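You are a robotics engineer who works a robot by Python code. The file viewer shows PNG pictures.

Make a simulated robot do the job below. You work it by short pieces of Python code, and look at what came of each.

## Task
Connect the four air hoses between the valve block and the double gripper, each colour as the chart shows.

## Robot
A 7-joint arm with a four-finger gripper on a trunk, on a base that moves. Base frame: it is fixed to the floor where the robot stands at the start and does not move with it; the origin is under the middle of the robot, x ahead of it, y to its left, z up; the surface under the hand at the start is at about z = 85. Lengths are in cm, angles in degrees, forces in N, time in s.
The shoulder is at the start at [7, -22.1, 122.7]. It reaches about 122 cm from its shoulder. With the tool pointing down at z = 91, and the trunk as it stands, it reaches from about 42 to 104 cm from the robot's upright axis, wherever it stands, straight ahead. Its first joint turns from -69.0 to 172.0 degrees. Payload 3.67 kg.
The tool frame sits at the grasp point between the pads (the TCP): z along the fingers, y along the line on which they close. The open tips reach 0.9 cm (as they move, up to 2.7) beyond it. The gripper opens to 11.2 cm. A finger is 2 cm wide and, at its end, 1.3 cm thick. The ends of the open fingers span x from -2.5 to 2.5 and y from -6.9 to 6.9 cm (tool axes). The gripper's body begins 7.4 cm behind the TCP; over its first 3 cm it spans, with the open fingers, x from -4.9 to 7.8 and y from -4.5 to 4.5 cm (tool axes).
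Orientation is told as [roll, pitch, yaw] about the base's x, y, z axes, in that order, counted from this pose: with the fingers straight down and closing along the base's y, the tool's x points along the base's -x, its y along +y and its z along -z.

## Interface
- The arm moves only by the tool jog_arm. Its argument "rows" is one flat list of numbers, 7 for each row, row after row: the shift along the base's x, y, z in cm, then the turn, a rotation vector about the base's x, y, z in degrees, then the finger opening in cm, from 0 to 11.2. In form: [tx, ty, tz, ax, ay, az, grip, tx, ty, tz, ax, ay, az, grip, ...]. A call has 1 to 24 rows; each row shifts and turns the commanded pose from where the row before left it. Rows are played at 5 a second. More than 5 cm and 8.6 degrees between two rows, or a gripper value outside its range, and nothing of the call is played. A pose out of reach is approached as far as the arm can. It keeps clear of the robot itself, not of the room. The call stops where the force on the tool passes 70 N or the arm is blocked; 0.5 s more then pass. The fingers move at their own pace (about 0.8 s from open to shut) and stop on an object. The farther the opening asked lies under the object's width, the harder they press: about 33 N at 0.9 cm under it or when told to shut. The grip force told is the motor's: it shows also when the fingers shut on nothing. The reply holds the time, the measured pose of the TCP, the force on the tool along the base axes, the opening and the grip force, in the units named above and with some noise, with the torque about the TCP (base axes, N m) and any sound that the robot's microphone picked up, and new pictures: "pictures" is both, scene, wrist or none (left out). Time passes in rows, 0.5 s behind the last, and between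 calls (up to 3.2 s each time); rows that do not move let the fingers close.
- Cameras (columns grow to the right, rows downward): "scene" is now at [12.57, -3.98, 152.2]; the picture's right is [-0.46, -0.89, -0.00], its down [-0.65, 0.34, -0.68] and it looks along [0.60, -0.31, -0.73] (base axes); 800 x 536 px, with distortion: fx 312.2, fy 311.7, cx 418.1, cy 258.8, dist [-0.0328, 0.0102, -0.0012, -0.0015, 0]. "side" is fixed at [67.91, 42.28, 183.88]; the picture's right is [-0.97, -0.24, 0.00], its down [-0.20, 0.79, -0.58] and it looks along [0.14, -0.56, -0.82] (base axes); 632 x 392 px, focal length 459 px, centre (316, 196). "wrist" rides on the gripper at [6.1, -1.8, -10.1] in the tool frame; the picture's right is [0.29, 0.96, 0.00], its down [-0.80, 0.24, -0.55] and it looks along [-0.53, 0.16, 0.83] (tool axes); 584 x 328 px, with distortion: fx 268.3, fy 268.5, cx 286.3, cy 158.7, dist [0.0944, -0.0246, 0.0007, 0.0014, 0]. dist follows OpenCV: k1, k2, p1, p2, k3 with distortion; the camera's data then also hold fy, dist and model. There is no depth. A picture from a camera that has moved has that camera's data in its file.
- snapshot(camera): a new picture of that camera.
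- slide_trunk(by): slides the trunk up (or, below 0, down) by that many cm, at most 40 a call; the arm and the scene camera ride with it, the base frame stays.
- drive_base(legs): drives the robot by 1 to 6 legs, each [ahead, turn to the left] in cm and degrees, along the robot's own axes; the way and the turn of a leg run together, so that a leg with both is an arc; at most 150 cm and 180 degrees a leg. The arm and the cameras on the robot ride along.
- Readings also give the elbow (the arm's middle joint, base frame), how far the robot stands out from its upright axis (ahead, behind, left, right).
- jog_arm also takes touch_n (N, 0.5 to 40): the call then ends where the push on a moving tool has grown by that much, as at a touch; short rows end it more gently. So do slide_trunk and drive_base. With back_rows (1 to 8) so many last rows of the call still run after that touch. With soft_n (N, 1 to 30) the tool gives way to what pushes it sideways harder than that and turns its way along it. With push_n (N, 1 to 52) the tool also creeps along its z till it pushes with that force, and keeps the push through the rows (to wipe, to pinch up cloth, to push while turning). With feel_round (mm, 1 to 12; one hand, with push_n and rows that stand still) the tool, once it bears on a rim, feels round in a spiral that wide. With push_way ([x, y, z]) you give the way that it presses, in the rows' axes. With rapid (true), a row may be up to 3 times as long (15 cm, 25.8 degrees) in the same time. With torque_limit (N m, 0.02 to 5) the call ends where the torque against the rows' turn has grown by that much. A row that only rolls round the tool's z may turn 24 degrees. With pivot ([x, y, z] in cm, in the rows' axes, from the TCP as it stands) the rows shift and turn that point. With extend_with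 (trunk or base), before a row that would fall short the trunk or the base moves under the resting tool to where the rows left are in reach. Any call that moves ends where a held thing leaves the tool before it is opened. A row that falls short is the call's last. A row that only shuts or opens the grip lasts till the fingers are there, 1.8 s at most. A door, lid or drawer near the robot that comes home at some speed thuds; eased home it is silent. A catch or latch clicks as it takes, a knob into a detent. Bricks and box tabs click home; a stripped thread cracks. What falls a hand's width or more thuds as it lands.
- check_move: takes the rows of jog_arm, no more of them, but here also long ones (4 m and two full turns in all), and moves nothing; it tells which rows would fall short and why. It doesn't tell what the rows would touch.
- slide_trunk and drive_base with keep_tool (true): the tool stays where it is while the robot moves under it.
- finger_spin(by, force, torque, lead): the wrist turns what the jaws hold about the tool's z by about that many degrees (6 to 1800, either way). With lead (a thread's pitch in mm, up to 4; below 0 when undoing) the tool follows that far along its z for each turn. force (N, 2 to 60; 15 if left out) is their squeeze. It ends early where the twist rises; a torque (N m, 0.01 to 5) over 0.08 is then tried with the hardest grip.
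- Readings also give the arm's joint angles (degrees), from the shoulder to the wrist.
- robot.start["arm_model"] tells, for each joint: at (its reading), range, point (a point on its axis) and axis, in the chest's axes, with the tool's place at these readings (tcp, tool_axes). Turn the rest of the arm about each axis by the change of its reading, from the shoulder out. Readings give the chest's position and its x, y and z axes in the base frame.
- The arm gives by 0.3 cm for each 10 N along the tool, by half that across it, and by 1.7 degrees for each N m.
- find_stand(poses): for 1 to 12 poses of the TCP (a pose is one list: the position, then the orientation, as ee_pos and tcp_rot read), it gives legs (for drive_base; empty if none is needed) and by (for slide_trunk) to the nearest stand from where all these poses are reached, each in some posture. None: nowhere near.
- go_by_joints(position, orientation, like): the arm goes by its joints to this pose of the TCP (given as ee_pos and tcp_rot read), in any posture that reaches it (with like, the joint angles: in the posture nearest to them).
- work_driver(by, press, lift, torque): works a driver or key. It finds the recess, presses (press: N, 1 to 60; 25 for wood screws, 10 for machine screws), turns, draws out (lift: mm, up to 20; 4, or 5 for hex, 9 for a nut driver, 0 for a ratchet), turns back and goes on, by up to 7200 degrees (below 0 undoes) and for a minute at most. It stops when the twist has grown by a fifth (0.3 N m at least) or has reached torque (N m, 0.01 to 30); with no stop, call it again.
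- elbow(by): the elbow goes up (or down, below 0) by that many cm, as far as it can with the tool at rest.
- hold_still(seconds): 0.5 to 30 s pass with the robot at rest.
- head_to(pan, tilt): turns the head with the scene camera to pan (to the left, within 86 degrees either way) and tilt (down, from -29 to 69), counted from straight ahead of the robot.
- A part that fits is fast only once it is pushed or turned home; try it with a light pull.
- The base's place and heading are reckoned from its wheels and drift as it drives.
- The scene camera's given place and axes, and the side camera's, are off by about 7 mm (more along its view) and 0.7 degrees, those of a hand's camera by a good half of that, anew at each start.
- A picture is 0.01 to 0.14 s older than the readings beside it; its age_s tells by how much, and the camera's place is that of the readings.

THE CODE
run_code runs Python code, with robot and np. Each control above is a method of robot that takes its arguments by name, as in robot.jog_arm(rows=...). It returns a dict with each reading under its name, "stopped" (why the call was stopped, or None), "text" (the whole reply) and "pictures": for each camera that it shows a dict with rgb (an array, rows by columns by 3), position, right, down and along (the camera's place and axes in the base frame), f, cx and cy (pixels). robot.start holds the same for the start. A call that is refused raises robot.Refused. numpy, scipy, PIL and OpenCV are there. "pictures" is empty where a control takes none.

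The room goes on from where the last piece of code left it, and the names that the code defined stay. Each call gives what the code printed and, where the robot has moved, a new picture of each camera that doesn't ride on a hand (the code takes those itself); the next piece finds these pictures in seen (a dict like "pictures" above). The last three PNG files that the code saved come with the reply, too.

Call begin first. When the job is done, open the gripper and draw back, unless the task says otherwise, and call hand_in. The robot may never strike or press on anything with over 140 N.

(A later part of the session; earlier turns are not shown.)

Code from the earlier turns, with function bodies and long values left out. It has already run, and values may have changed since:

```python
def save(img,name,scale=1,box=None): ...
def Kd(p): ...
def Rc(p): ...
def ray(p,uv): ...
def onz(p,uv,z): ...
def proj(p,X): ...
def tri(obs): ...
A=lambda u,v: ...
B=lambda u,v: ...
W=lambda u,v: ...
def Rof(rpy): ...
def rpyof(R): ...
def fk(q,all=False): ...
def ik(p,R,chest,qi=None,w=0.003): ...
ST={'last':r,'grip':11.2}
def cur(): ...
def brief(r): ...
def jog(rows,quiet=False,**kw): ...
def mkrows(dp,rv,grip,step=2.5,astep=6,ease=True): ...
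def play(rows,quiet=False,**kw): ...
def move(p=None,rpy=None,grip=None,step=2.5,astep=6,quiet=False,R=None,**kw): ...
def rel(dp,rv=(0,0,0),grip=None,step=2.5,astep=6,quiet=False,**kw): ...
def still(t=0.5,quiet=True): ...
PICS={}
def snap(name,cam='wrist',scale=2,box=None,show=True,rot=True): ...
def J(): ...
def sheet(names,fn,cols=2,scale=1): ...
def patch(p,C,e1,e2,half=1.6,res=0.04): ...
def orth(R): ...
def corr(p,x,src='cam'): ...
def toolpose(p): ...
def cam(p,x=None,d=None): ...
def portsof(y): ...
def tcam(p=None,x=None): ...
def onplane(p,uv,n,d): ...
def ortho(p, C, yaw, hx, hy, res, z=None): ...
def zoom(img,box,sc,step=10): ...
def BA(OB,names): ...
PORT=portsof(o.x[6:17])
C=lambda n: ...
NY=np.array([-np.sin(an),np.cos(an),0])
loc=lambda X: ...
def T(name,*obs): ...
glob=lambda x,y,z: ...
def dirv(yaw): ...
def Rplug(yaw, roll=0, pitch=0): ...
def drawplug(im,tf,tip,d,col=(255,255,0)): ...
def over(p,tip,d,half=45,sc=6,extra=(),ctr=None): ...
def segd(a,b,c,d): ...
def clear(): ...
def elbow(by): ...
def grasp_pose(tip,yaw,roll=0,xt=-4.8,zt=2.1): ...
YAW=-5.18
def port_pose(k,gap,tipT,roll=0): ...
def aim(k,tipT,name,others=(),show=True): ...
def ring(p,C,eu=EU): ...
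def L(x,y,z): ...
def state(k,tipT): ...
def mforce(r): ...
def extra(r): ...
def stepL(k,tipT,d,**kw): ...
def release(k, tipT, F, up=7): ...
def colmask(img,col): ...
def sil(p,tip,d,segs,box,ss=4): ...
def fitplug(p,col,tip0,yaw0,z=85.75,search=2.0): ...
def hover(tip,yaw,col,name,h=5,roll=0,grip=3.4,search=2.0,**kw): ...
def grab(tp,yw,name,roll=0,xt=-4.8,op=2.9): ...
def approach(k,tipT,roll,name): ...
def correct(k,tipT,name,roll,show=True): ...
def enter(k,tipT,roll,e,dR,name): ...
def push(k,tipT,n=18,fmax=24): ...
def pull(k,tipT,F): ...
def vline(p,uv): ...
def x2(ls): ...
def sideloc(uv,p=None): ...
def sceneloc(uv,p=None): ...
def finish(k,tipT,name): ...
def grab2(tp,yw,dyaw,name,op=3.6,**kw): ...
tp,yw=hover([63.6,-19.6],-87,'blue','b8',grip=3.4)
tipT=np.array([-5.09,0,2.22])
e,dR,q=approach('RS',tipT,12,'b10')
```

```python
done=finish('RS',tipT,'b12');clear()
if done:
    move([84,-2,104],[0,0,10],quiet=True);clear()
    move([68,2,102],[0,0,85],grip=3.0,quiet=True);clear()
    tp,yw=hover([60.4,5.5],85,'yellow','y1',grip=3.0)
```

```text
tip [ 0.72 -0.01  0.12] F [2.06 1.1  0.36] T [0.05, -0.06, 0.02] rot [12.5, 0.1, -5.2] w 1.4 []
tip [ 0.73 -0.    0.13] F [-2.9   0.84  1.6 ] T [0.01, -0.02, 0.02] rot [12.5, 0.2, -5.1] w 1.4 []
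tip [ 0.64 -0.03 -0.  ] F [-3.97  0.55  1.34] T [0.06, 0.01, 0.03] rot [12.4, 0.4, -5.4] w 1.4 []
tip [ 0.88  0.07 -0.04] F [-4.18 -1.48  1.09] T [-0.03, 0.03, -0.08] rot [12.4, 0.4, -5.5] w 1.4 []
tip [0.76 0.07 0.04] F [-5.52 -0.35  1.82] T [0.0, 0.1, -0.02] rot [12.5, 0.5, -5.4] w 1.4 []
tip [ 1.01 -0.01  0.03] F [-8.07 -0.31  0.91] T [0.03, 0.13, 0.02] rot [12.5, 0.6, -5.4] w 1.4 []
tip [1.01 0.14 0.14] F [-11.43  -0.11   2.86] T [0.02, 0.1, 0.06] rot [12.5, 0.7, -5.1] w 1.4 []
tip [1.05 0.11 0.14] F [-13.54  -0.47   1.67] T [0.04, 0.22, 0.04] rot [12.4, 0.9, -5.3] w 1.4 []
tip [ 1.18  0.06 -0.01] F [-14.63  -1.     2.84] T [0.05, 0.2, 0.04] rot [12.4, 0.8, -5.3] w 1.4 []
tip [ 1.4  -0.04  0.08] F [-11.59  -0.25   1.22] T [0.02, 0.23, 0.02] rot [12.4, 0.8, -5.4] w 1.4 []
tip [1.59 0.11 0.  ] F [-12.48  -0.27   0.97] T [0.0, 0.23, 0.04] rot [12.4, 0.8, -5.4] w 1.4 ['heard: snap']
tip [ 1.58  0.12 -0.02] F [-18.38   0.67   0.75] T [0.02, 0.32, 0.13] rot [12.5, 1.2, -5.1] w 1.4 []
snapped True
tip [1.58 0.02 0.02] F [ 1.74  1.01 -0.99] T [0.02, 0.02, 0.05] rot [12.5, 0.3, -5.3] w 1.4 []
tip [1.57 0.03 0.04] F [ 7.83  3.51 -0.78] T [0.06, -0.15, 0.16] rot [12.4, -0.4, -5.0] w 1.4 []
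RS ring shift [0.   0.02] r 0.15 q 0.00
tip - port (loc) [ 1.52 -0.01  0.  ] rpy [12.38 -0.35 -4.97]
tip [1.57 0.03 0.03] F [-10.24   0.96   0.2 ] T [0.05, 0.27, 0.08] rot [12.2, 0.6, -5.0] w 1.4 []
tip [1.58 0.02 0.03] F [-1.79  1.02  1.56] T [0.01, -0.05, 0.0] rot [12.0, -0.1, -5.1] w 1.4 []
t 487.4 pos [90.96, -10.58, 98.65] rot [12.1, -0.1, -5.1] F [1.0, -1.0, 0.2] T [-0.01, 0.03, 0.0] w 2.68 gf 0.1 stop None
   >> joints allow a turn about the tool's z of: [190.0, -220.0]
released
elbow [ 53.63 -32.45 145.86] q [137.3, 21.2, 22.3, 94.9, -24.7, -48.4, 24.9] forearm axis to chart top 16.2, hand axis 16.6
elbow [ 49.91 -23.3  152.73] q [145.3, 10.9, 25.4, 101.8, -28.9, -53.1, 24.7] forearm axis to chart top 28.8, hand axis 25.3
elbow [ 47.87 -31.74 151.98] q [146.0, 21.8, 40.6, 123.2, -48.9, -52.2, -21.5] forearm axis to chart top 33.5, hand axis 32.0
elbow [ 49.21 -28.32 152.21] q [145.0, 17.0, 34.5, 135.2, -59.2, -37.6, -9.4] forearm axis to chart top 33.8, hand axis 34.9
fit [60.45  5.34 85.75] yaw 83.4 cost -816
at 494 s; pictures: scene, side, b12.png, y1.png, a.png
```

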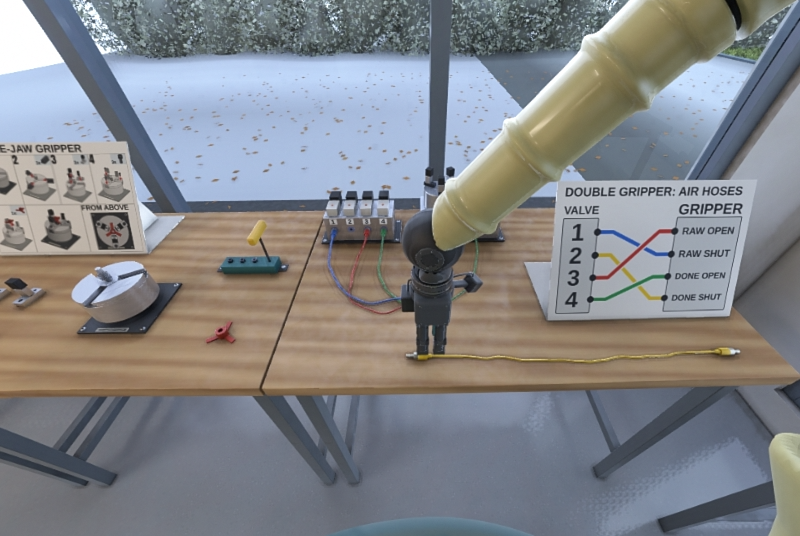

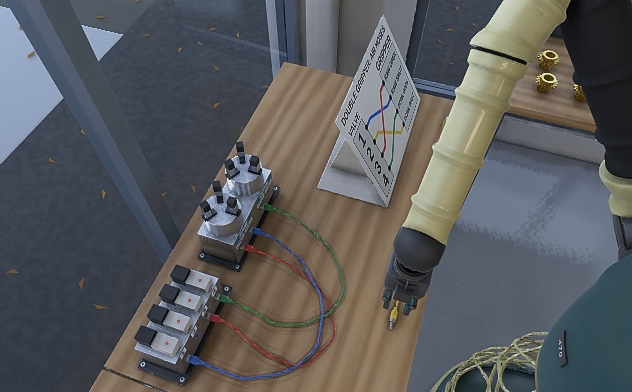

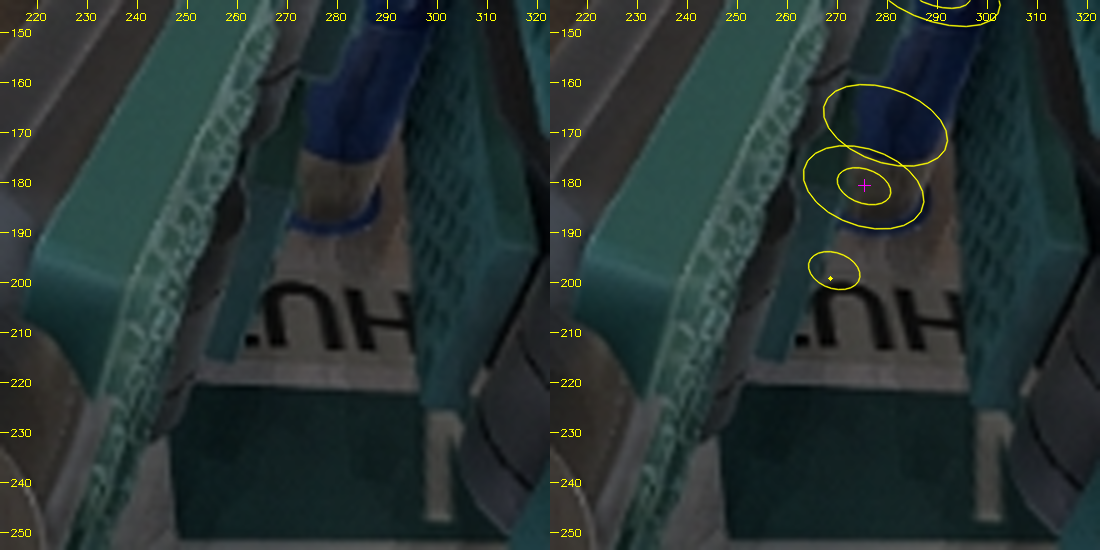

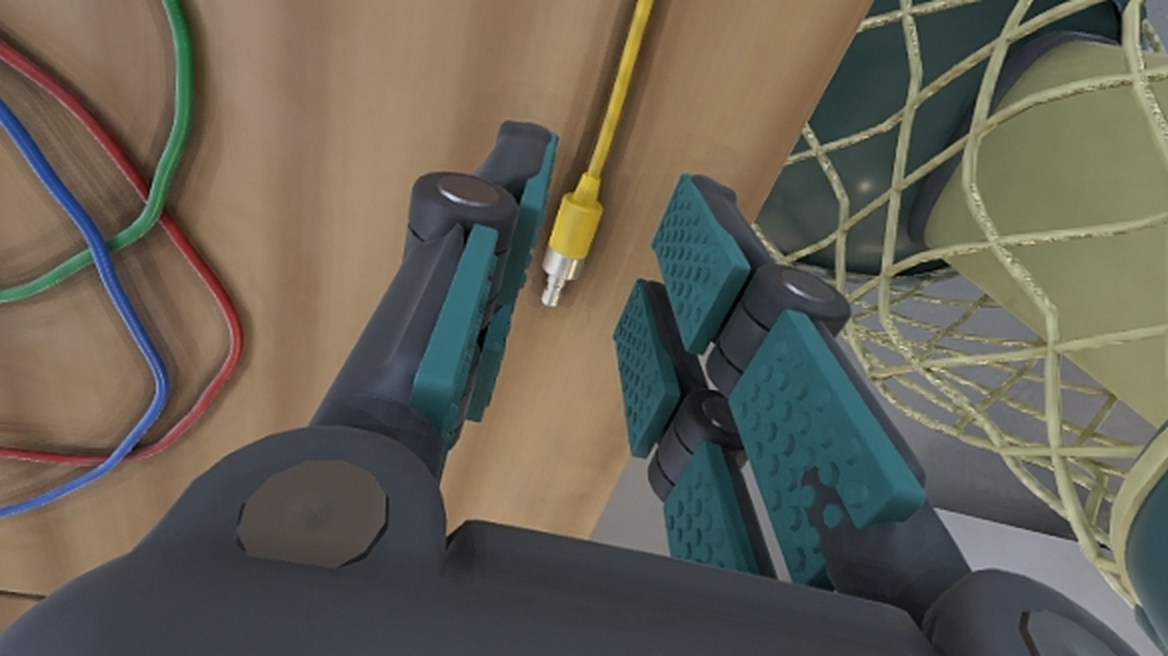

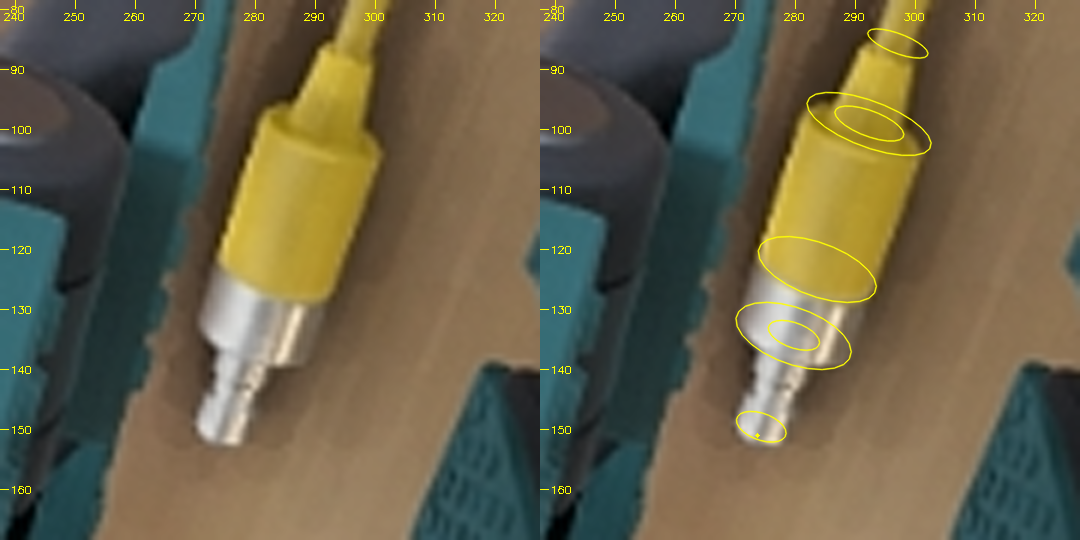

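```python
tipT=grab2(tp,yw,0,'y2',op=2.8,xt=-4.9)
if 1.2<ST['last']['gripper_width']<1.6:
    move(glob(-35,8,102),[0,0,85],step=1.2,quiet=True);clear()
    move(glob(-33,27,118),[0,0,85],step=1.2);clear()
```

```text
t 498.1 pos [59.74, 0.36, 87.95] rot [0.1, 0.1, 83.3] F [-1.3, -0.4, -0.2] T [0.0, 0.0, -0.02] w 2.74 gf 0.0 stop None
   >> joints allow a turn about the tool's z of: [190.0, -180.0]
t 500.0 pos [59.83, 0.33, 88.11] rot [0.1, 0.1, 83.6] F [-0.3, -0.5, 0.8] T [0.02, -0.01, 0.0] w 1.4 gf 31.2 stop None
   >> mean force: [-0.16, 0.1, 0.07]
   >> joints allow a turn about the tool's z of: [190.0, -180.0]
tip in tool by table fit [-5.07 -0.16  2.33]
elbow [ 52.06 -23.97 150.63] q [142.1, 12.2, 30.3, 135.6, -64.0, -30.4, -4.3] forearm axis to chart top 32.7, hand axis 34.7
elbow [ 49.99 -22.52 153.13] q [144.6, 11.5, 48.9, 121.8, -44.9, -49.9, -12.1] forearm axis to chart top 42.2, hand axis 44.0
t 510.8 pos [67.63, 31.85, 117.96] rot [0.1, 0.3, 85.2] F [-0.2, -1.2, -1.1] T [-0.02, -0.01, 0.0] w 1.4 gf 31.5 stop None
   >> joints allow a turn about the tool's z of: [100.0, -180.0]
elbow [ 49.56 -10.46 153.41] q [144.5, -1.4, 62.0, 93.7, -32.5, -70.3, -15.8] forearm axis to chart top 54.3, hand axis 60.8
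at 511 s; pictures: scene, side, a.png
```

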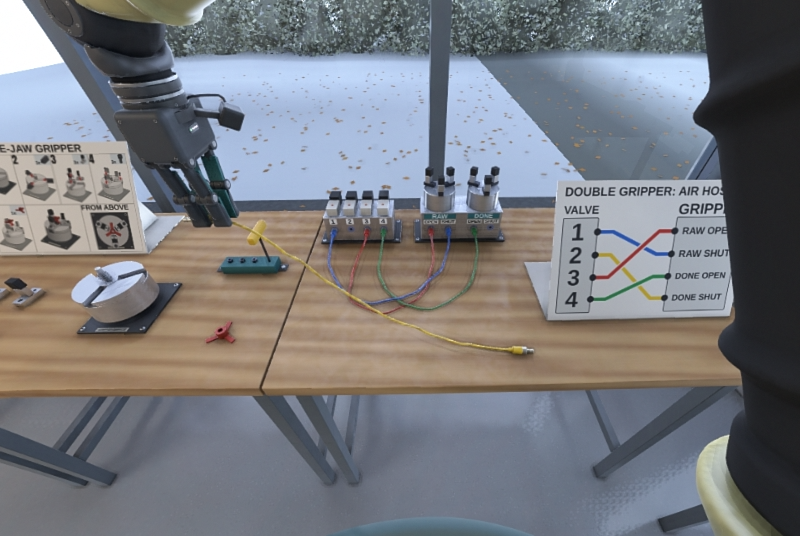

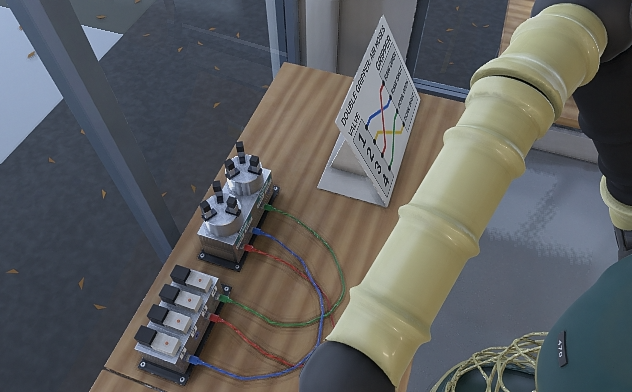

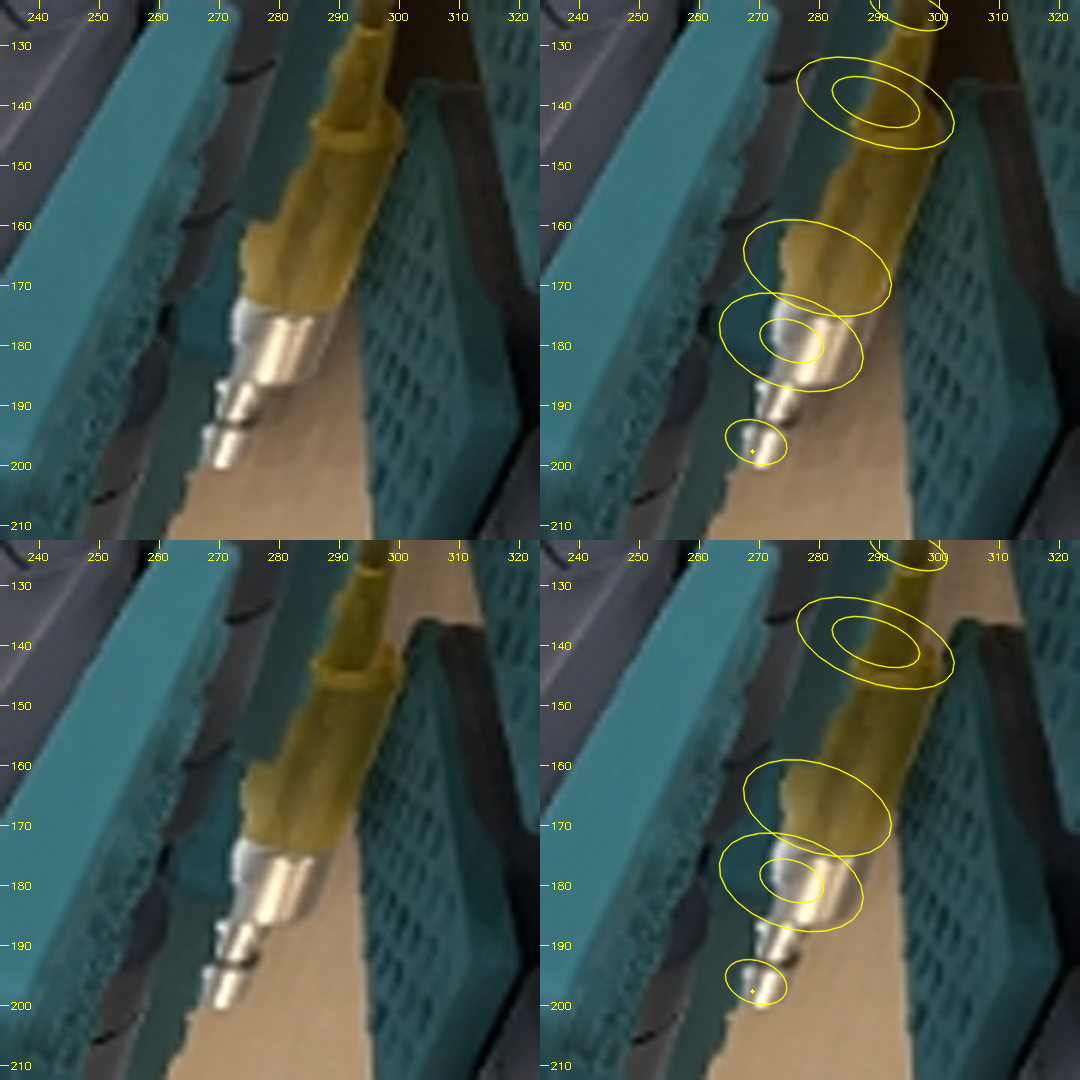

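```python
tipT=np.array([-5.05,0,2.27])
move(glob(-25,22,107),[0,0,40],step=1.0,astep=4,quiet=True)
move(glob(-13,16,97),[0,0,-5],step=1.0,astep=4,quiet=True);clear()
e,dR,q=approach('V2',tipT,0,'y3')
save(PICS['y3']['rgb'],'a.png',2)
if q>0.7 and np.hypot(e[1],e[2])<0.5:
    o=enter('V2',tipT,0,e,dR,'y4')
```

```text
elbow [ 55.45  -4.41 146.98] q [136.3, -9.6, 28.9, 88.0, -16.9, -50.2, 43.5] forearm axis to chart top 41.7, hand axis 46.6
elbow [ 59.92  -3.53 141.37] q [128.1, -10.6, 25.8, 78.4, -18.4, -51.7, 41.2] forearm axis to chart top 38.3, hand axis 47.1
V2 ring shift [-0.09  0.17] r 0.17 q 0.87
tip - port (loc) [-1.48 -0.19  0.17] rpy [-0.3  -0.26 -5.34]
tip - seen ring [-1.48 -0.28  0.34] q 0.87 rot err [0.32 0.23 0.16]
V2 ring shift [-0.06  0.05] r 0.16 q 0.85
tip - port (loc) [-0.71  0.11 -0.13] rpy [ 0.21 -0.22 -5.25]
tip - seen ring [-0.71  0.05 -0.08] q 0.85 rot err [-0.19  0.23  0.06]
t 527.6 pos [94.46, 18.45, 91.6] rot [0.0, -0.4, -5.5] F [-2.9, -3.1, 1.5] T [-0.02, -0.08, -0.12] w 1.4 gf 31.7 stop stopped in row 8: the force on the tool changed by as much as was asked; the commanded pose now lies on the row's line, as far along as the tool got
   >> joints allow a turn about the tool's z of: [50.0, -240.0]
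   >> stopped in row 8: the force on the tool changed by as much as was asked; the commanded pose now lies on the row's line, as far along as the tool got
   depth/lat/z [-0.01  0.09 -0.15] ['mean force: [-2.64, -2.29, 2.44]'] T [-0.07, -0.08, -0.15] w 1.4 rot [0.0, -0.1, -5.3]
V2 ring shift [-0.04  0.1 ] r 0.17 q 0.71
tip - port (loc) [-0.01  0.14 -0.15] rpy [ 0.06 -0.05 -5.27]
at 529 s; pictures: scene, side, y3.png, a.png, y4.png
```

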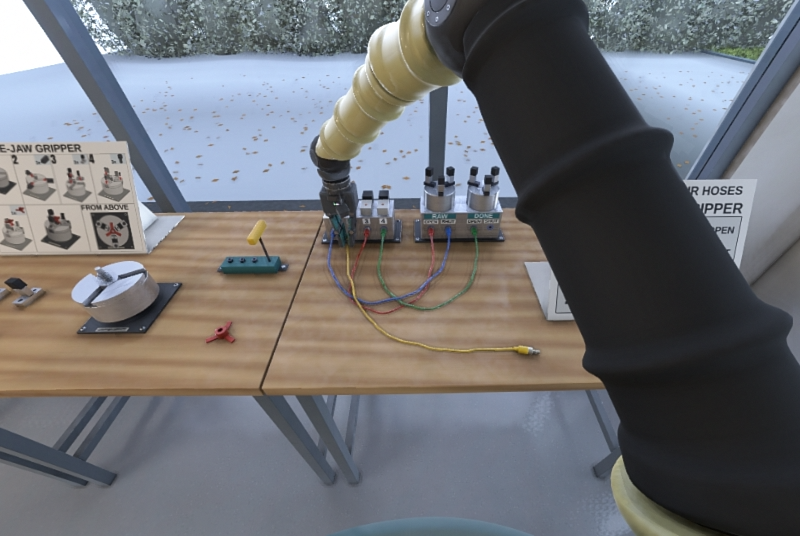

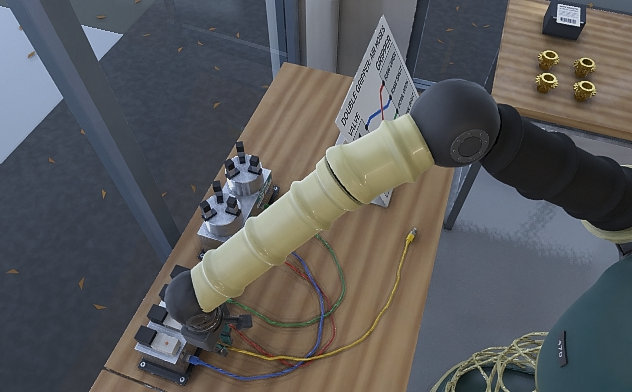

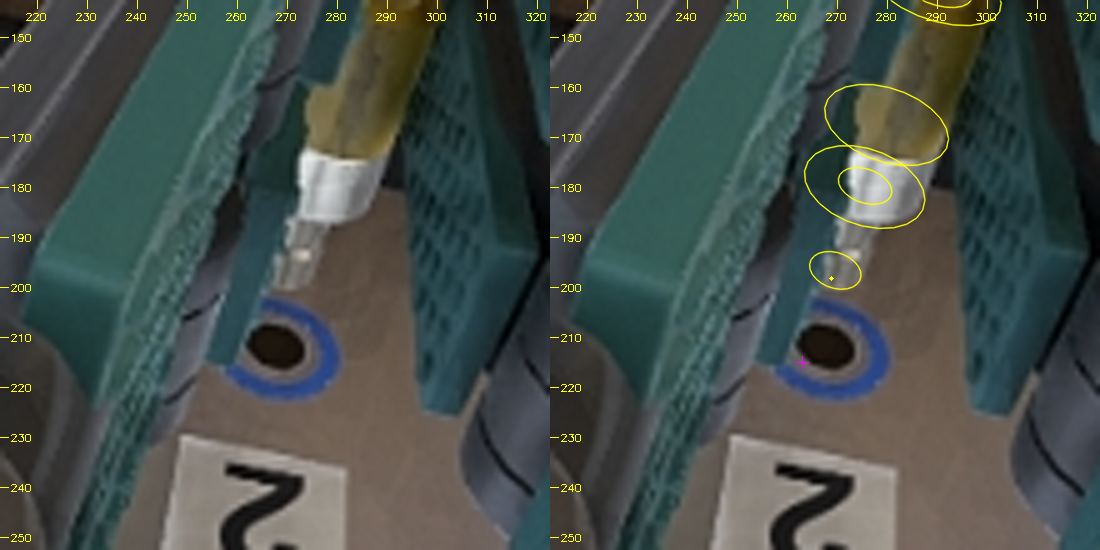

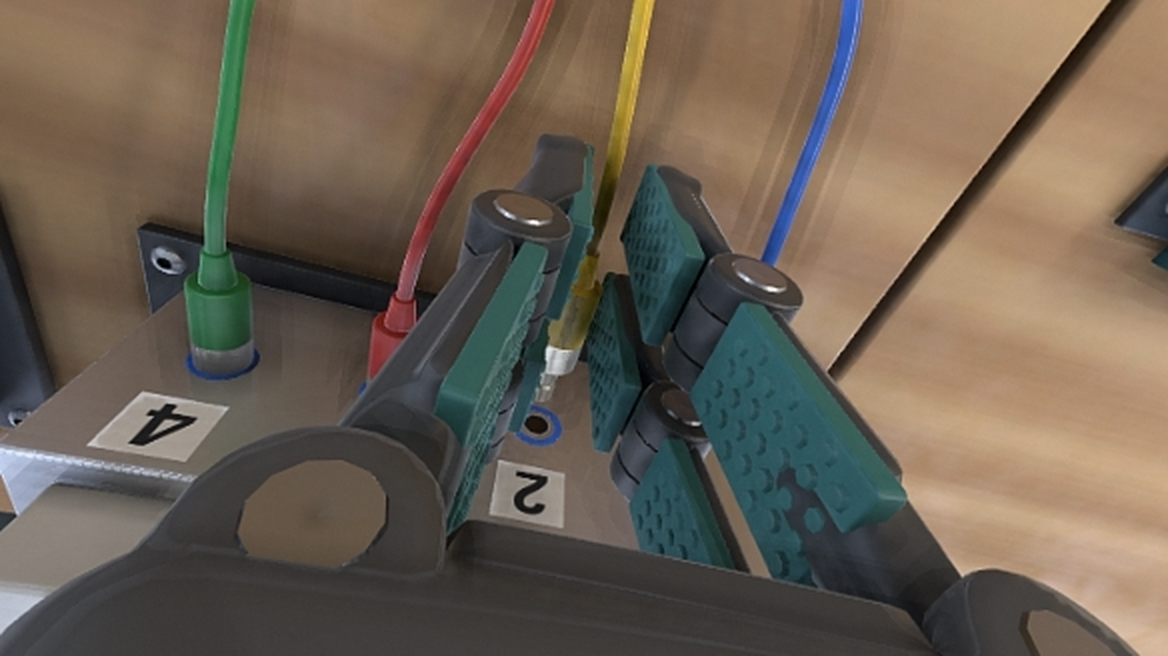

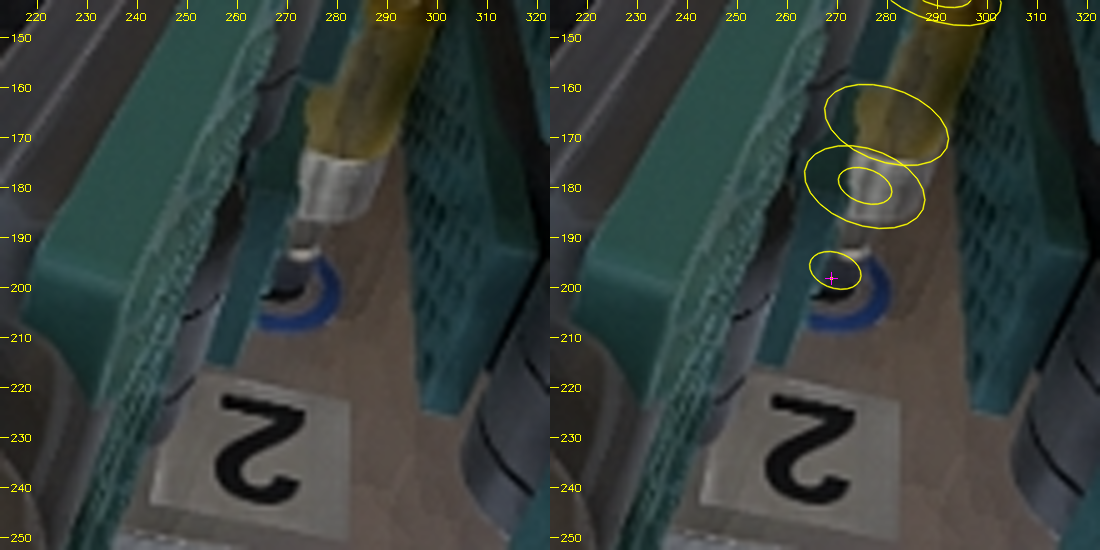

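```python
rel(L(-0.3,0,0),quiet=True)
rel(L(0,-0.13,0.14),quiet=True)
r=rel(L(1.4,0,0),step=0.1,touch_n=5,quiet=True)
state('V2',tipT)
o=aim('V2',tipT,'y5')
```

```text
t 532.1 pos [94.96, 18.35, 91.79] rot [0.2, 0.2, -4.8] F [0.5, 0.5, -0.3] T [-0.02, -0.05, 0.06] w 1.4 gf 30.9 stop stopped in row 9: the force on the tool changed by as much as was asked; the commanded pose now lies on the row's line, as far along as the tool got
   >> joints allow a turn about the tool's z of: [60.0, -230.0]
   >> stopped in row 9: the force on the tool changed by as much as was asked; the commanded pose now lies on the row's line, as far along as the tool got
   depth/lat/z [0.5  0.08 0.01] ['mean force: [1.16, 1.01, 0.52]'] T [0.03, -0.04, 0.03] w 1.4 rot [0.1, 0.2, -4.8]
V2 ring shift [-0.07  0.13] r 0.15 q 0.73
tip - port (loc) [0.47 0.04 0.  ] rpy [ 0.1   0.13 -4.87]
at 533 s; pictures: scene, side, y5.png
```

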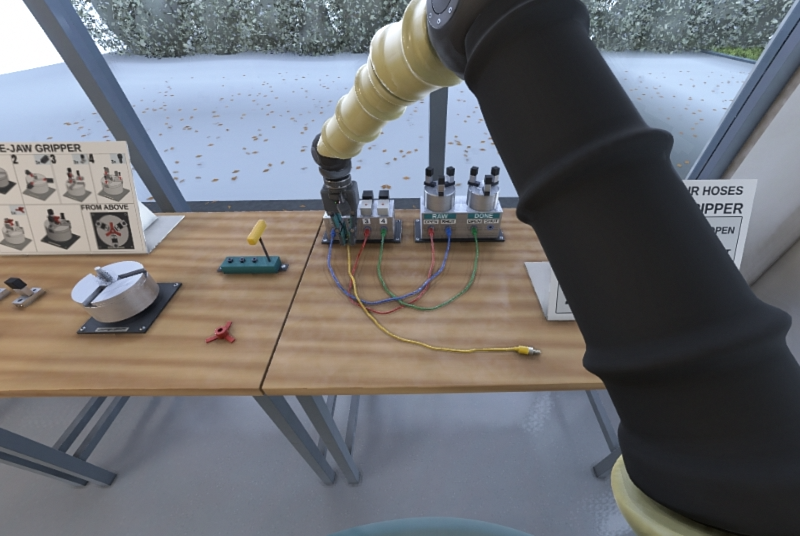

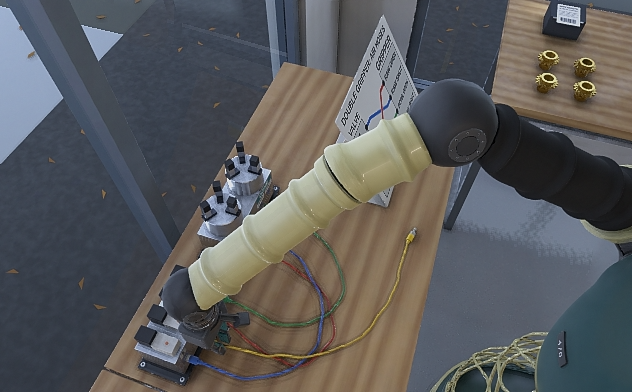

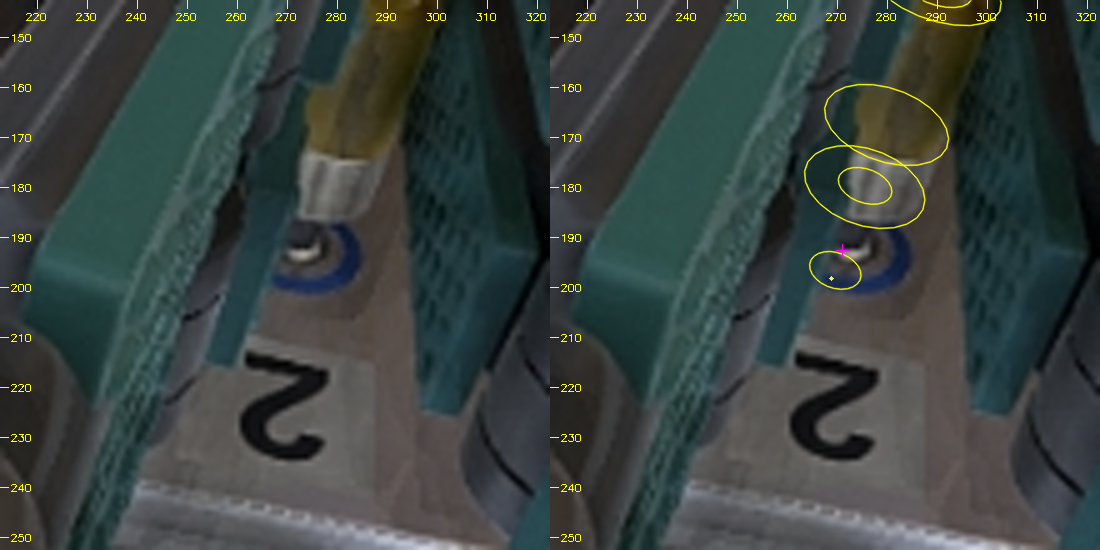

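```python
a_=onz(seen['side'],(415,228),85.75);b_=onz(seen['side'],(406,245),85.75);print(a_,b_)
done=finish('V2',tipT,'y6');clear()
if done:
    move([82,8,104],[0,0,-30],quiet=True);clear()
    move([66,-10,101],[0,0,-90],grip=3.6,quiet=True);clear()
    tp,yw=hover(a_+[-.6,.1,0],np.degrees(np.arctan2(*(a_-b_)[1::-1])),'yellow','y7',grip=3.6)
```

```text
[ 58.59 -21.74  85.75] [ 60.11 -16.37  85.75]
tip [0.5  0.08 0.  ] F [1.74 0.81 0.4 ] T [-0.01, -0.08, 0.05] rot [0.1, 0.2, -4.8] w 1.4 []
tip [0.49 0.07 0.01] F [-2.61  0.39  0.72] T [-0.03, -0.03, 0.0] rot [0.1, 0.3, -4.9] w 1.4 []
tip [ 0.6   0.08 -0.04] F [-3.65 -1.16  0.71] T [-0.06, 0.05, -0.05] rot [0.1, 0.3, -5.1] w 1.4 []
tip [0.77 0.17 0.11] F [-3.84 -0.63  2.43] T [-0.03, -0.04, -0.06] rot [0.1, 0.1, -5.0] w 1.4 []
tip [ 0.85  0.06 -0.04] F [-5.78 -0.66  1.34] T [0.02, 0.06, 0.02] rot [0.0, 0.4, -4.9] w 1.4 []
tip [ 0.88  0.12 -0.06] F [-7.49  1.01  1.91] T [0.0, 0.12, 0.03] rot [0.1, 0.5, -4.8] w 1.4 []
tip [ 0.91  0.05 -0.11] F [-10.45  -0.93   1.21] T [0.05, 0.18, 0.01] rot [0.0, 0.7, -5.0] w 1.4 []
tip [ 0.96  0.05 -0.1 ] F [-12.41   0.55   1.03] T [0.02, 0.24, 0.0] rot [0.1, 0.7, -4.8] w 1.4 []
tip [1.06 0.04 0.04] F [-15.07   0.88   2.65] T [0.03, 0.22, 0.05] rot [0.1, 0.7, -4.8] w 1.4 []
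tip [1.33 0.06 0.08] F [-11.78  -0.84   1.51] T [0.02, 0.2, -0.01] rot [0.1, 0.6, -5.0] w 1.4 ['heard: snap']
tip [1.42 0.09 0.01] F [-12.47   0.68   1.59] T [0.0, 0.2, -0.03] rot [0.1, 0.7, -4.9] w 1.4 []
tip [1.42 0.09 0.02] F [-14.66   0.55   1.66] T [0.02, 0.24, 0.04] rot [0.1, 0.7, -4.9] w 1.4 []
tip [1.43 0.08 0.01] F [-19.54   0.22  -0.02] T [0.06, 0.36, 0.03] rot [0.2, 1.0, -5.0] w 1.4 []
snapped True
tip [1.42 0.09 0.01] F [ 4.16  5.26 -1.08] T [0.14, -0.03, 0.2] rot [0.3, 0.2, -4.6] w 1.4 []
tip [1.53 0.11 0.01] F [ 9.68  4.74 -1.49] T [0.09, -0.12, 0.15] rot [0.3, -0.2, -4.7] w 1.4 []
V2 ring shift [3.88 5.39] r -0.09 q -0.00
tip - port (loc) [ 1.49 -0.01  0.  ] rpy [ 0.31 -0.13 -4.72]
tip [ 1.43  0.01 -0.01] F [-12.45   0.86  -0.81] T [0.02, 0.3, 0.08] rot [0.1, 1.0, -5.0] w 1.4 []
tip [ 1.44  0.03 -0.  ] F [-3.4   0.47 -0.84] T [0.0, 0.15, 0.04] rot [0.1, 0.5, -4.9] w 1.4 []
t 553.4 pos [93.86, 18.25, 98.87] rot [0.2, 0.0, -4.8] F [1.0, -0.2, 0.0] T [0.03, -0.01, 0.04] w 2.68 gf 0.0 stop None
   >> joints allow a turn about the tool's z of: [50.0, -240.0]
released
elbow [ 57.92  -4.53 143.9 ] q [131.9, -9.7, 26.7, 76.2, -16.1, -57.3, 38.9] forearm axis to chart top 40.1, hand axis 47.1
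elbow [ 47.79  -9.55 154.6 ] q [148.7, -4.7, 22.2, 100.6, -9.9, -49.2, 58.5] forearm axis to chart top 37.8, hand axis 35.4
elbow [ 35.96  -9.74 161.11] q [163.8, -5.4, 3.5, 129.7, 7.7, -34.0, 88.5] forearm axis to chart top 25.6, hand axis 22.9
elbow [ 40.49 -12.69 159.08] q [158.2, -2.8, -4.2, 139.6, 12.4, -19.0, 91.3] forearm axis to chart top 24.2, hand axis 24.0
fit [ 58.08 -21.44  85.75] yaw -105.8 cost -741
at 561 s; pictures: scene, side, y6.png, y7.png, a.png
```

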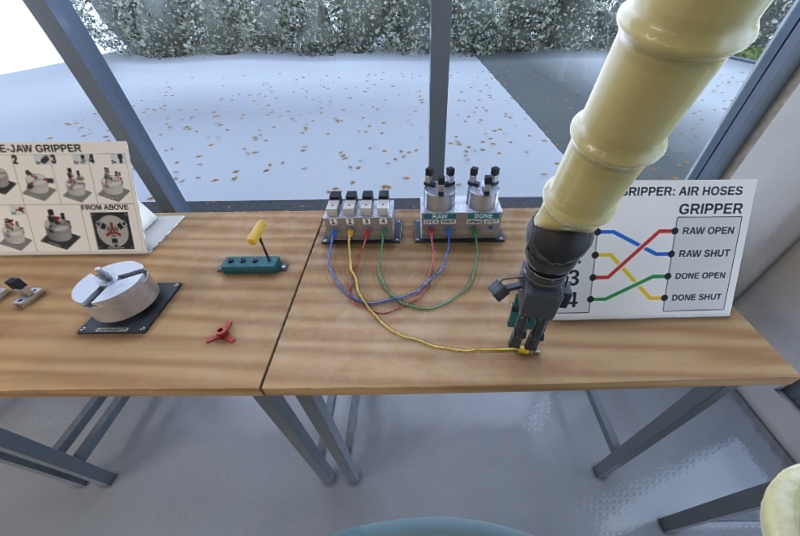

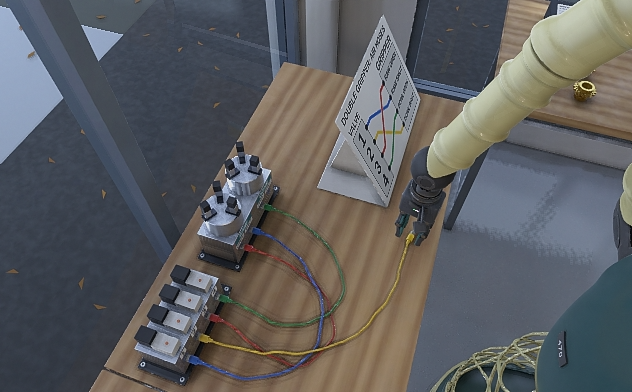

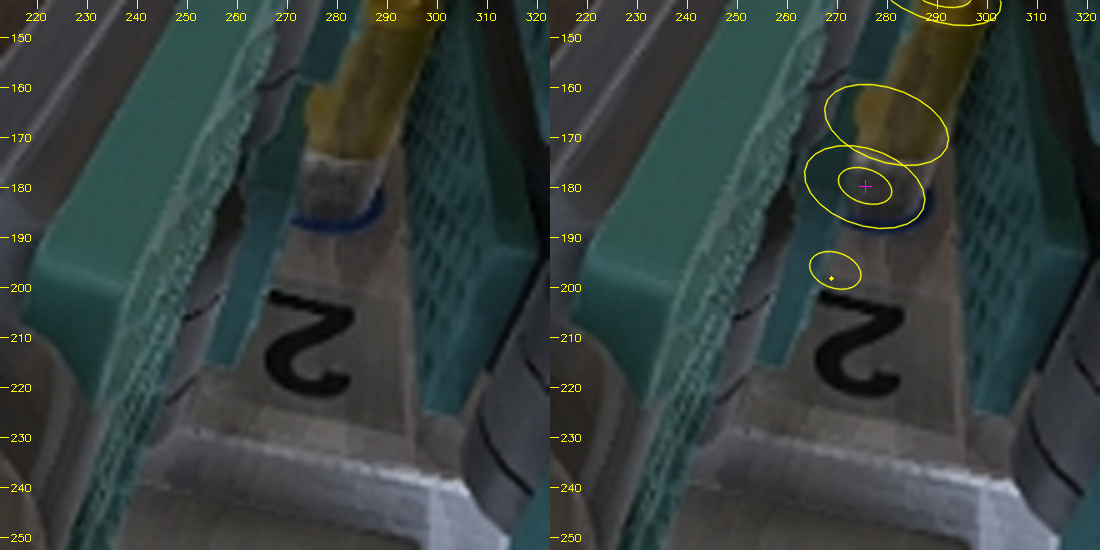

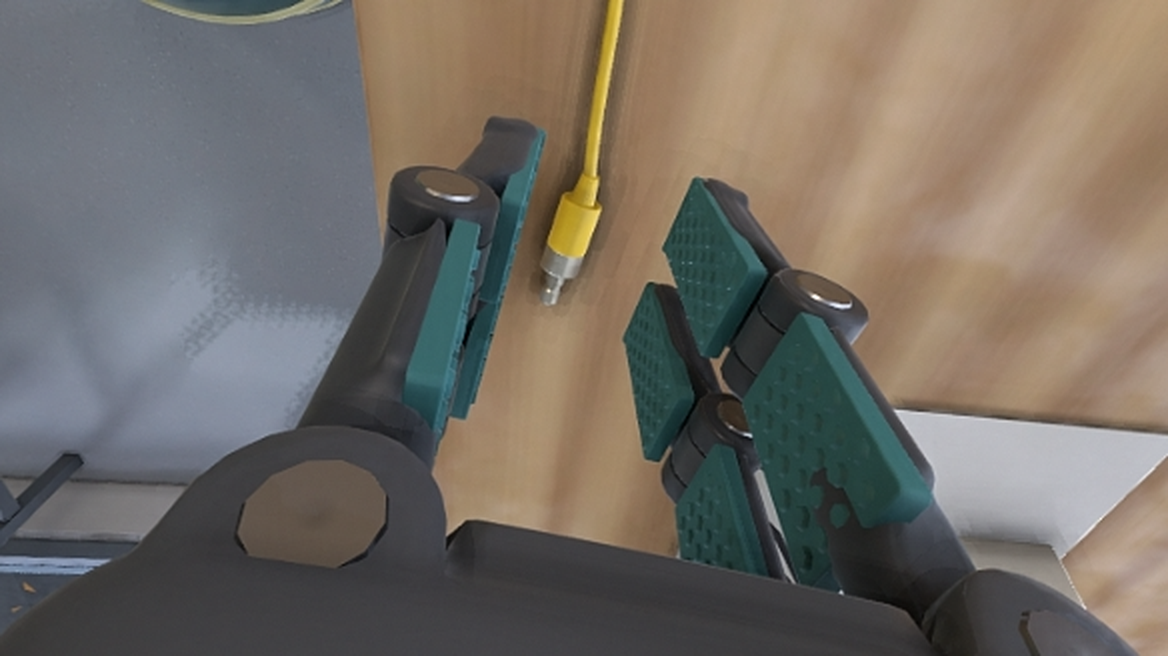

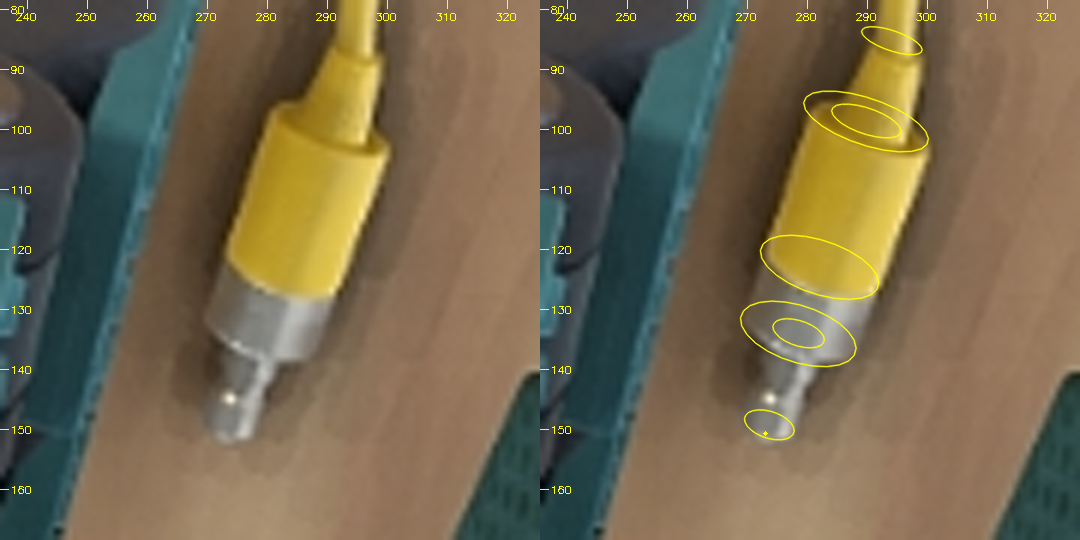

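```python
tipT=grab2(tp,yw,4,'y8',op=3.0,xt=-4.9)
if 1.2<ST['last']['gripper_width']<1.6:
    move(glob(-32,-14,97),[0,0,-70],step=1,astep=4,quiet=True)
    move(glob(-17,-15,98),[0,0,-5],step=1,astep=4,quiet=True);clear()
    r=robot.slide_trunk(by=13,keep_tool=True);ST['last']=r;brief(r);clear()
```

```text
t 564.1 pos [59.41, -16.56, 88.02] rot [0.1, -0.1, -101.9] F [-0.1, 0.4, 0.0] T [-0.02, 0.04, -0.05] w 2.99 gf 0.2 stop None
   >> joints allow a turn about the tool's z of: [90.0, -340.0]
t 566.0 pos [59.61, -16.38, 88.16] rot [0.1, 0.0, -101.9] F [0.0, -0.1, 0.5] T [-0.01, -0.02, 0.03] w 1.42 gf 29.5 stop None
   >> mean force: [0.09, -0.06, -0.16]
   >> joints allow a turn about the tool's z of: [90.0, -340.0]
tip in tool by table fit [-5.16 -0.11  2.33]
elbow [ 45.69 -14.14 156.29] q [151.6, -1.3, -2.9, 139.6, 11.7, -12.1, 88.6] forearm axis to chart top 24.0, hand axis 24.0
elbow [ 48.08 -25.25 153.84] q [147.8, 12.4, 14.4, 111.6, -27.4, -42.1, 32.2] forearm axis to chart top 18.3, hand axis 16.2
t 577.6 pos [79.55, -11.13, 97.8] rot [0.1, -0.1, -5.2] F [-0.4, 0.1, -0.1] T [0.0, -0.01, 0.02] w 1.42 gf 30.1 stop None
elbow [ 55.79 -22.5  160.46] q [136.7, 9.1, 11.6, 112.1, -30.7, -29.4, 35.0] forearm axis to chart top 18.1, hand axis 16.0
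at 578 s; pictures: scene, side, a.png
```

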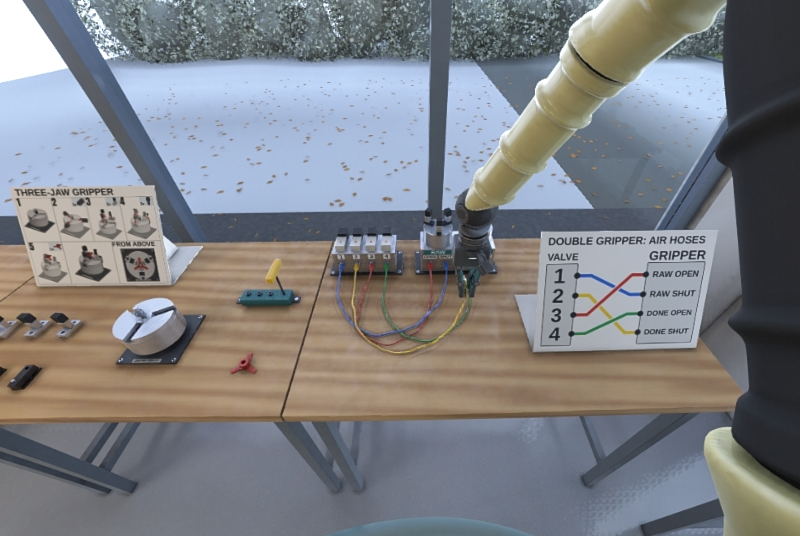

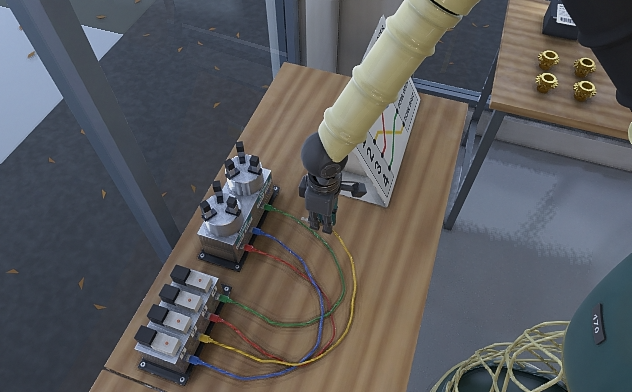

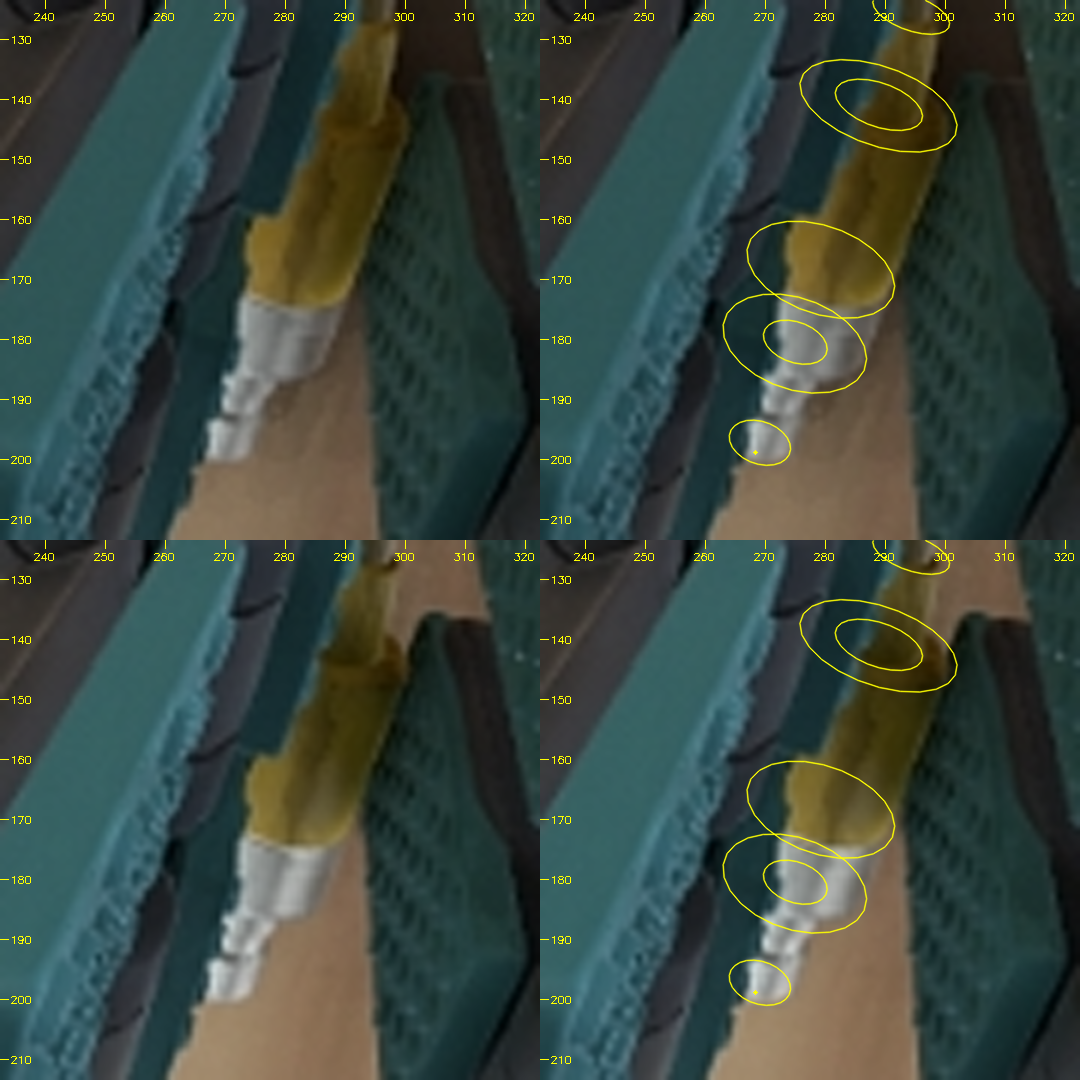

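```python
tipT=np.array([-5.05,0,2.3])
move(glob(-7,-17.5,97),[0,0,YAW],step=1,quiet=True,touch_n=5);clear()
g,R=port_pose('DS',1.4,tipT,8)
move(g+[0,0,4],R=R,step=0.6,astep=2,touch_n=5,quiet=True);clear()
still(.5)
move(g,R=R,step=0.4,touch_n=4);clear()
e,dR,q=correct('DS',tipT,'y9',8)
save(PICS['y9']['rgb'],'a.png',2)
```

```text
elbow [ 59.5  -25.33 155.41] q [129.8, 12.5, 13.1, 96.9, -30.0, -38.2, 28.6] forearm axis to chart top 17.1, hand axis 15.4
elbow [ 57.65 -35.41 152.02] q [128.5, 24.1, 14.2, 96.4, -31.1, -37.9, 20.9] forearm axis to chart top 10.6, hand axis 9.2
t 588.2 pos [89.51, -20.58, 92.01] rot [8.0, -0.2, -5.3] F [0.0, -0.1, -1.3] T [0.0, 0.04, -0.04] w 1.42 gf 30.1 stop None
   >> joints allow a turn about the tool's z of: [220.0, -210.0]
elbow [ 59.08 -35.1  150.07] q [125.3, 23.7, 14.2, 95.7, -31.1, -34.7, 20.6] forearm axis to chart top 8.2, hand axis 9.0
DS ring shift [0.03 0.03] r 0.17 q 0.82
tip - port (loc) [-1.44  0.13  0.26] rpy [ 8.06 -0.2  -5.18]
tip - seen ring [-1.44  0.16  0.29] q 0.82 rot err [-0.04  0.21  0.  ]
at 589 s; pictures: scene, side, y9.png, a.png
```

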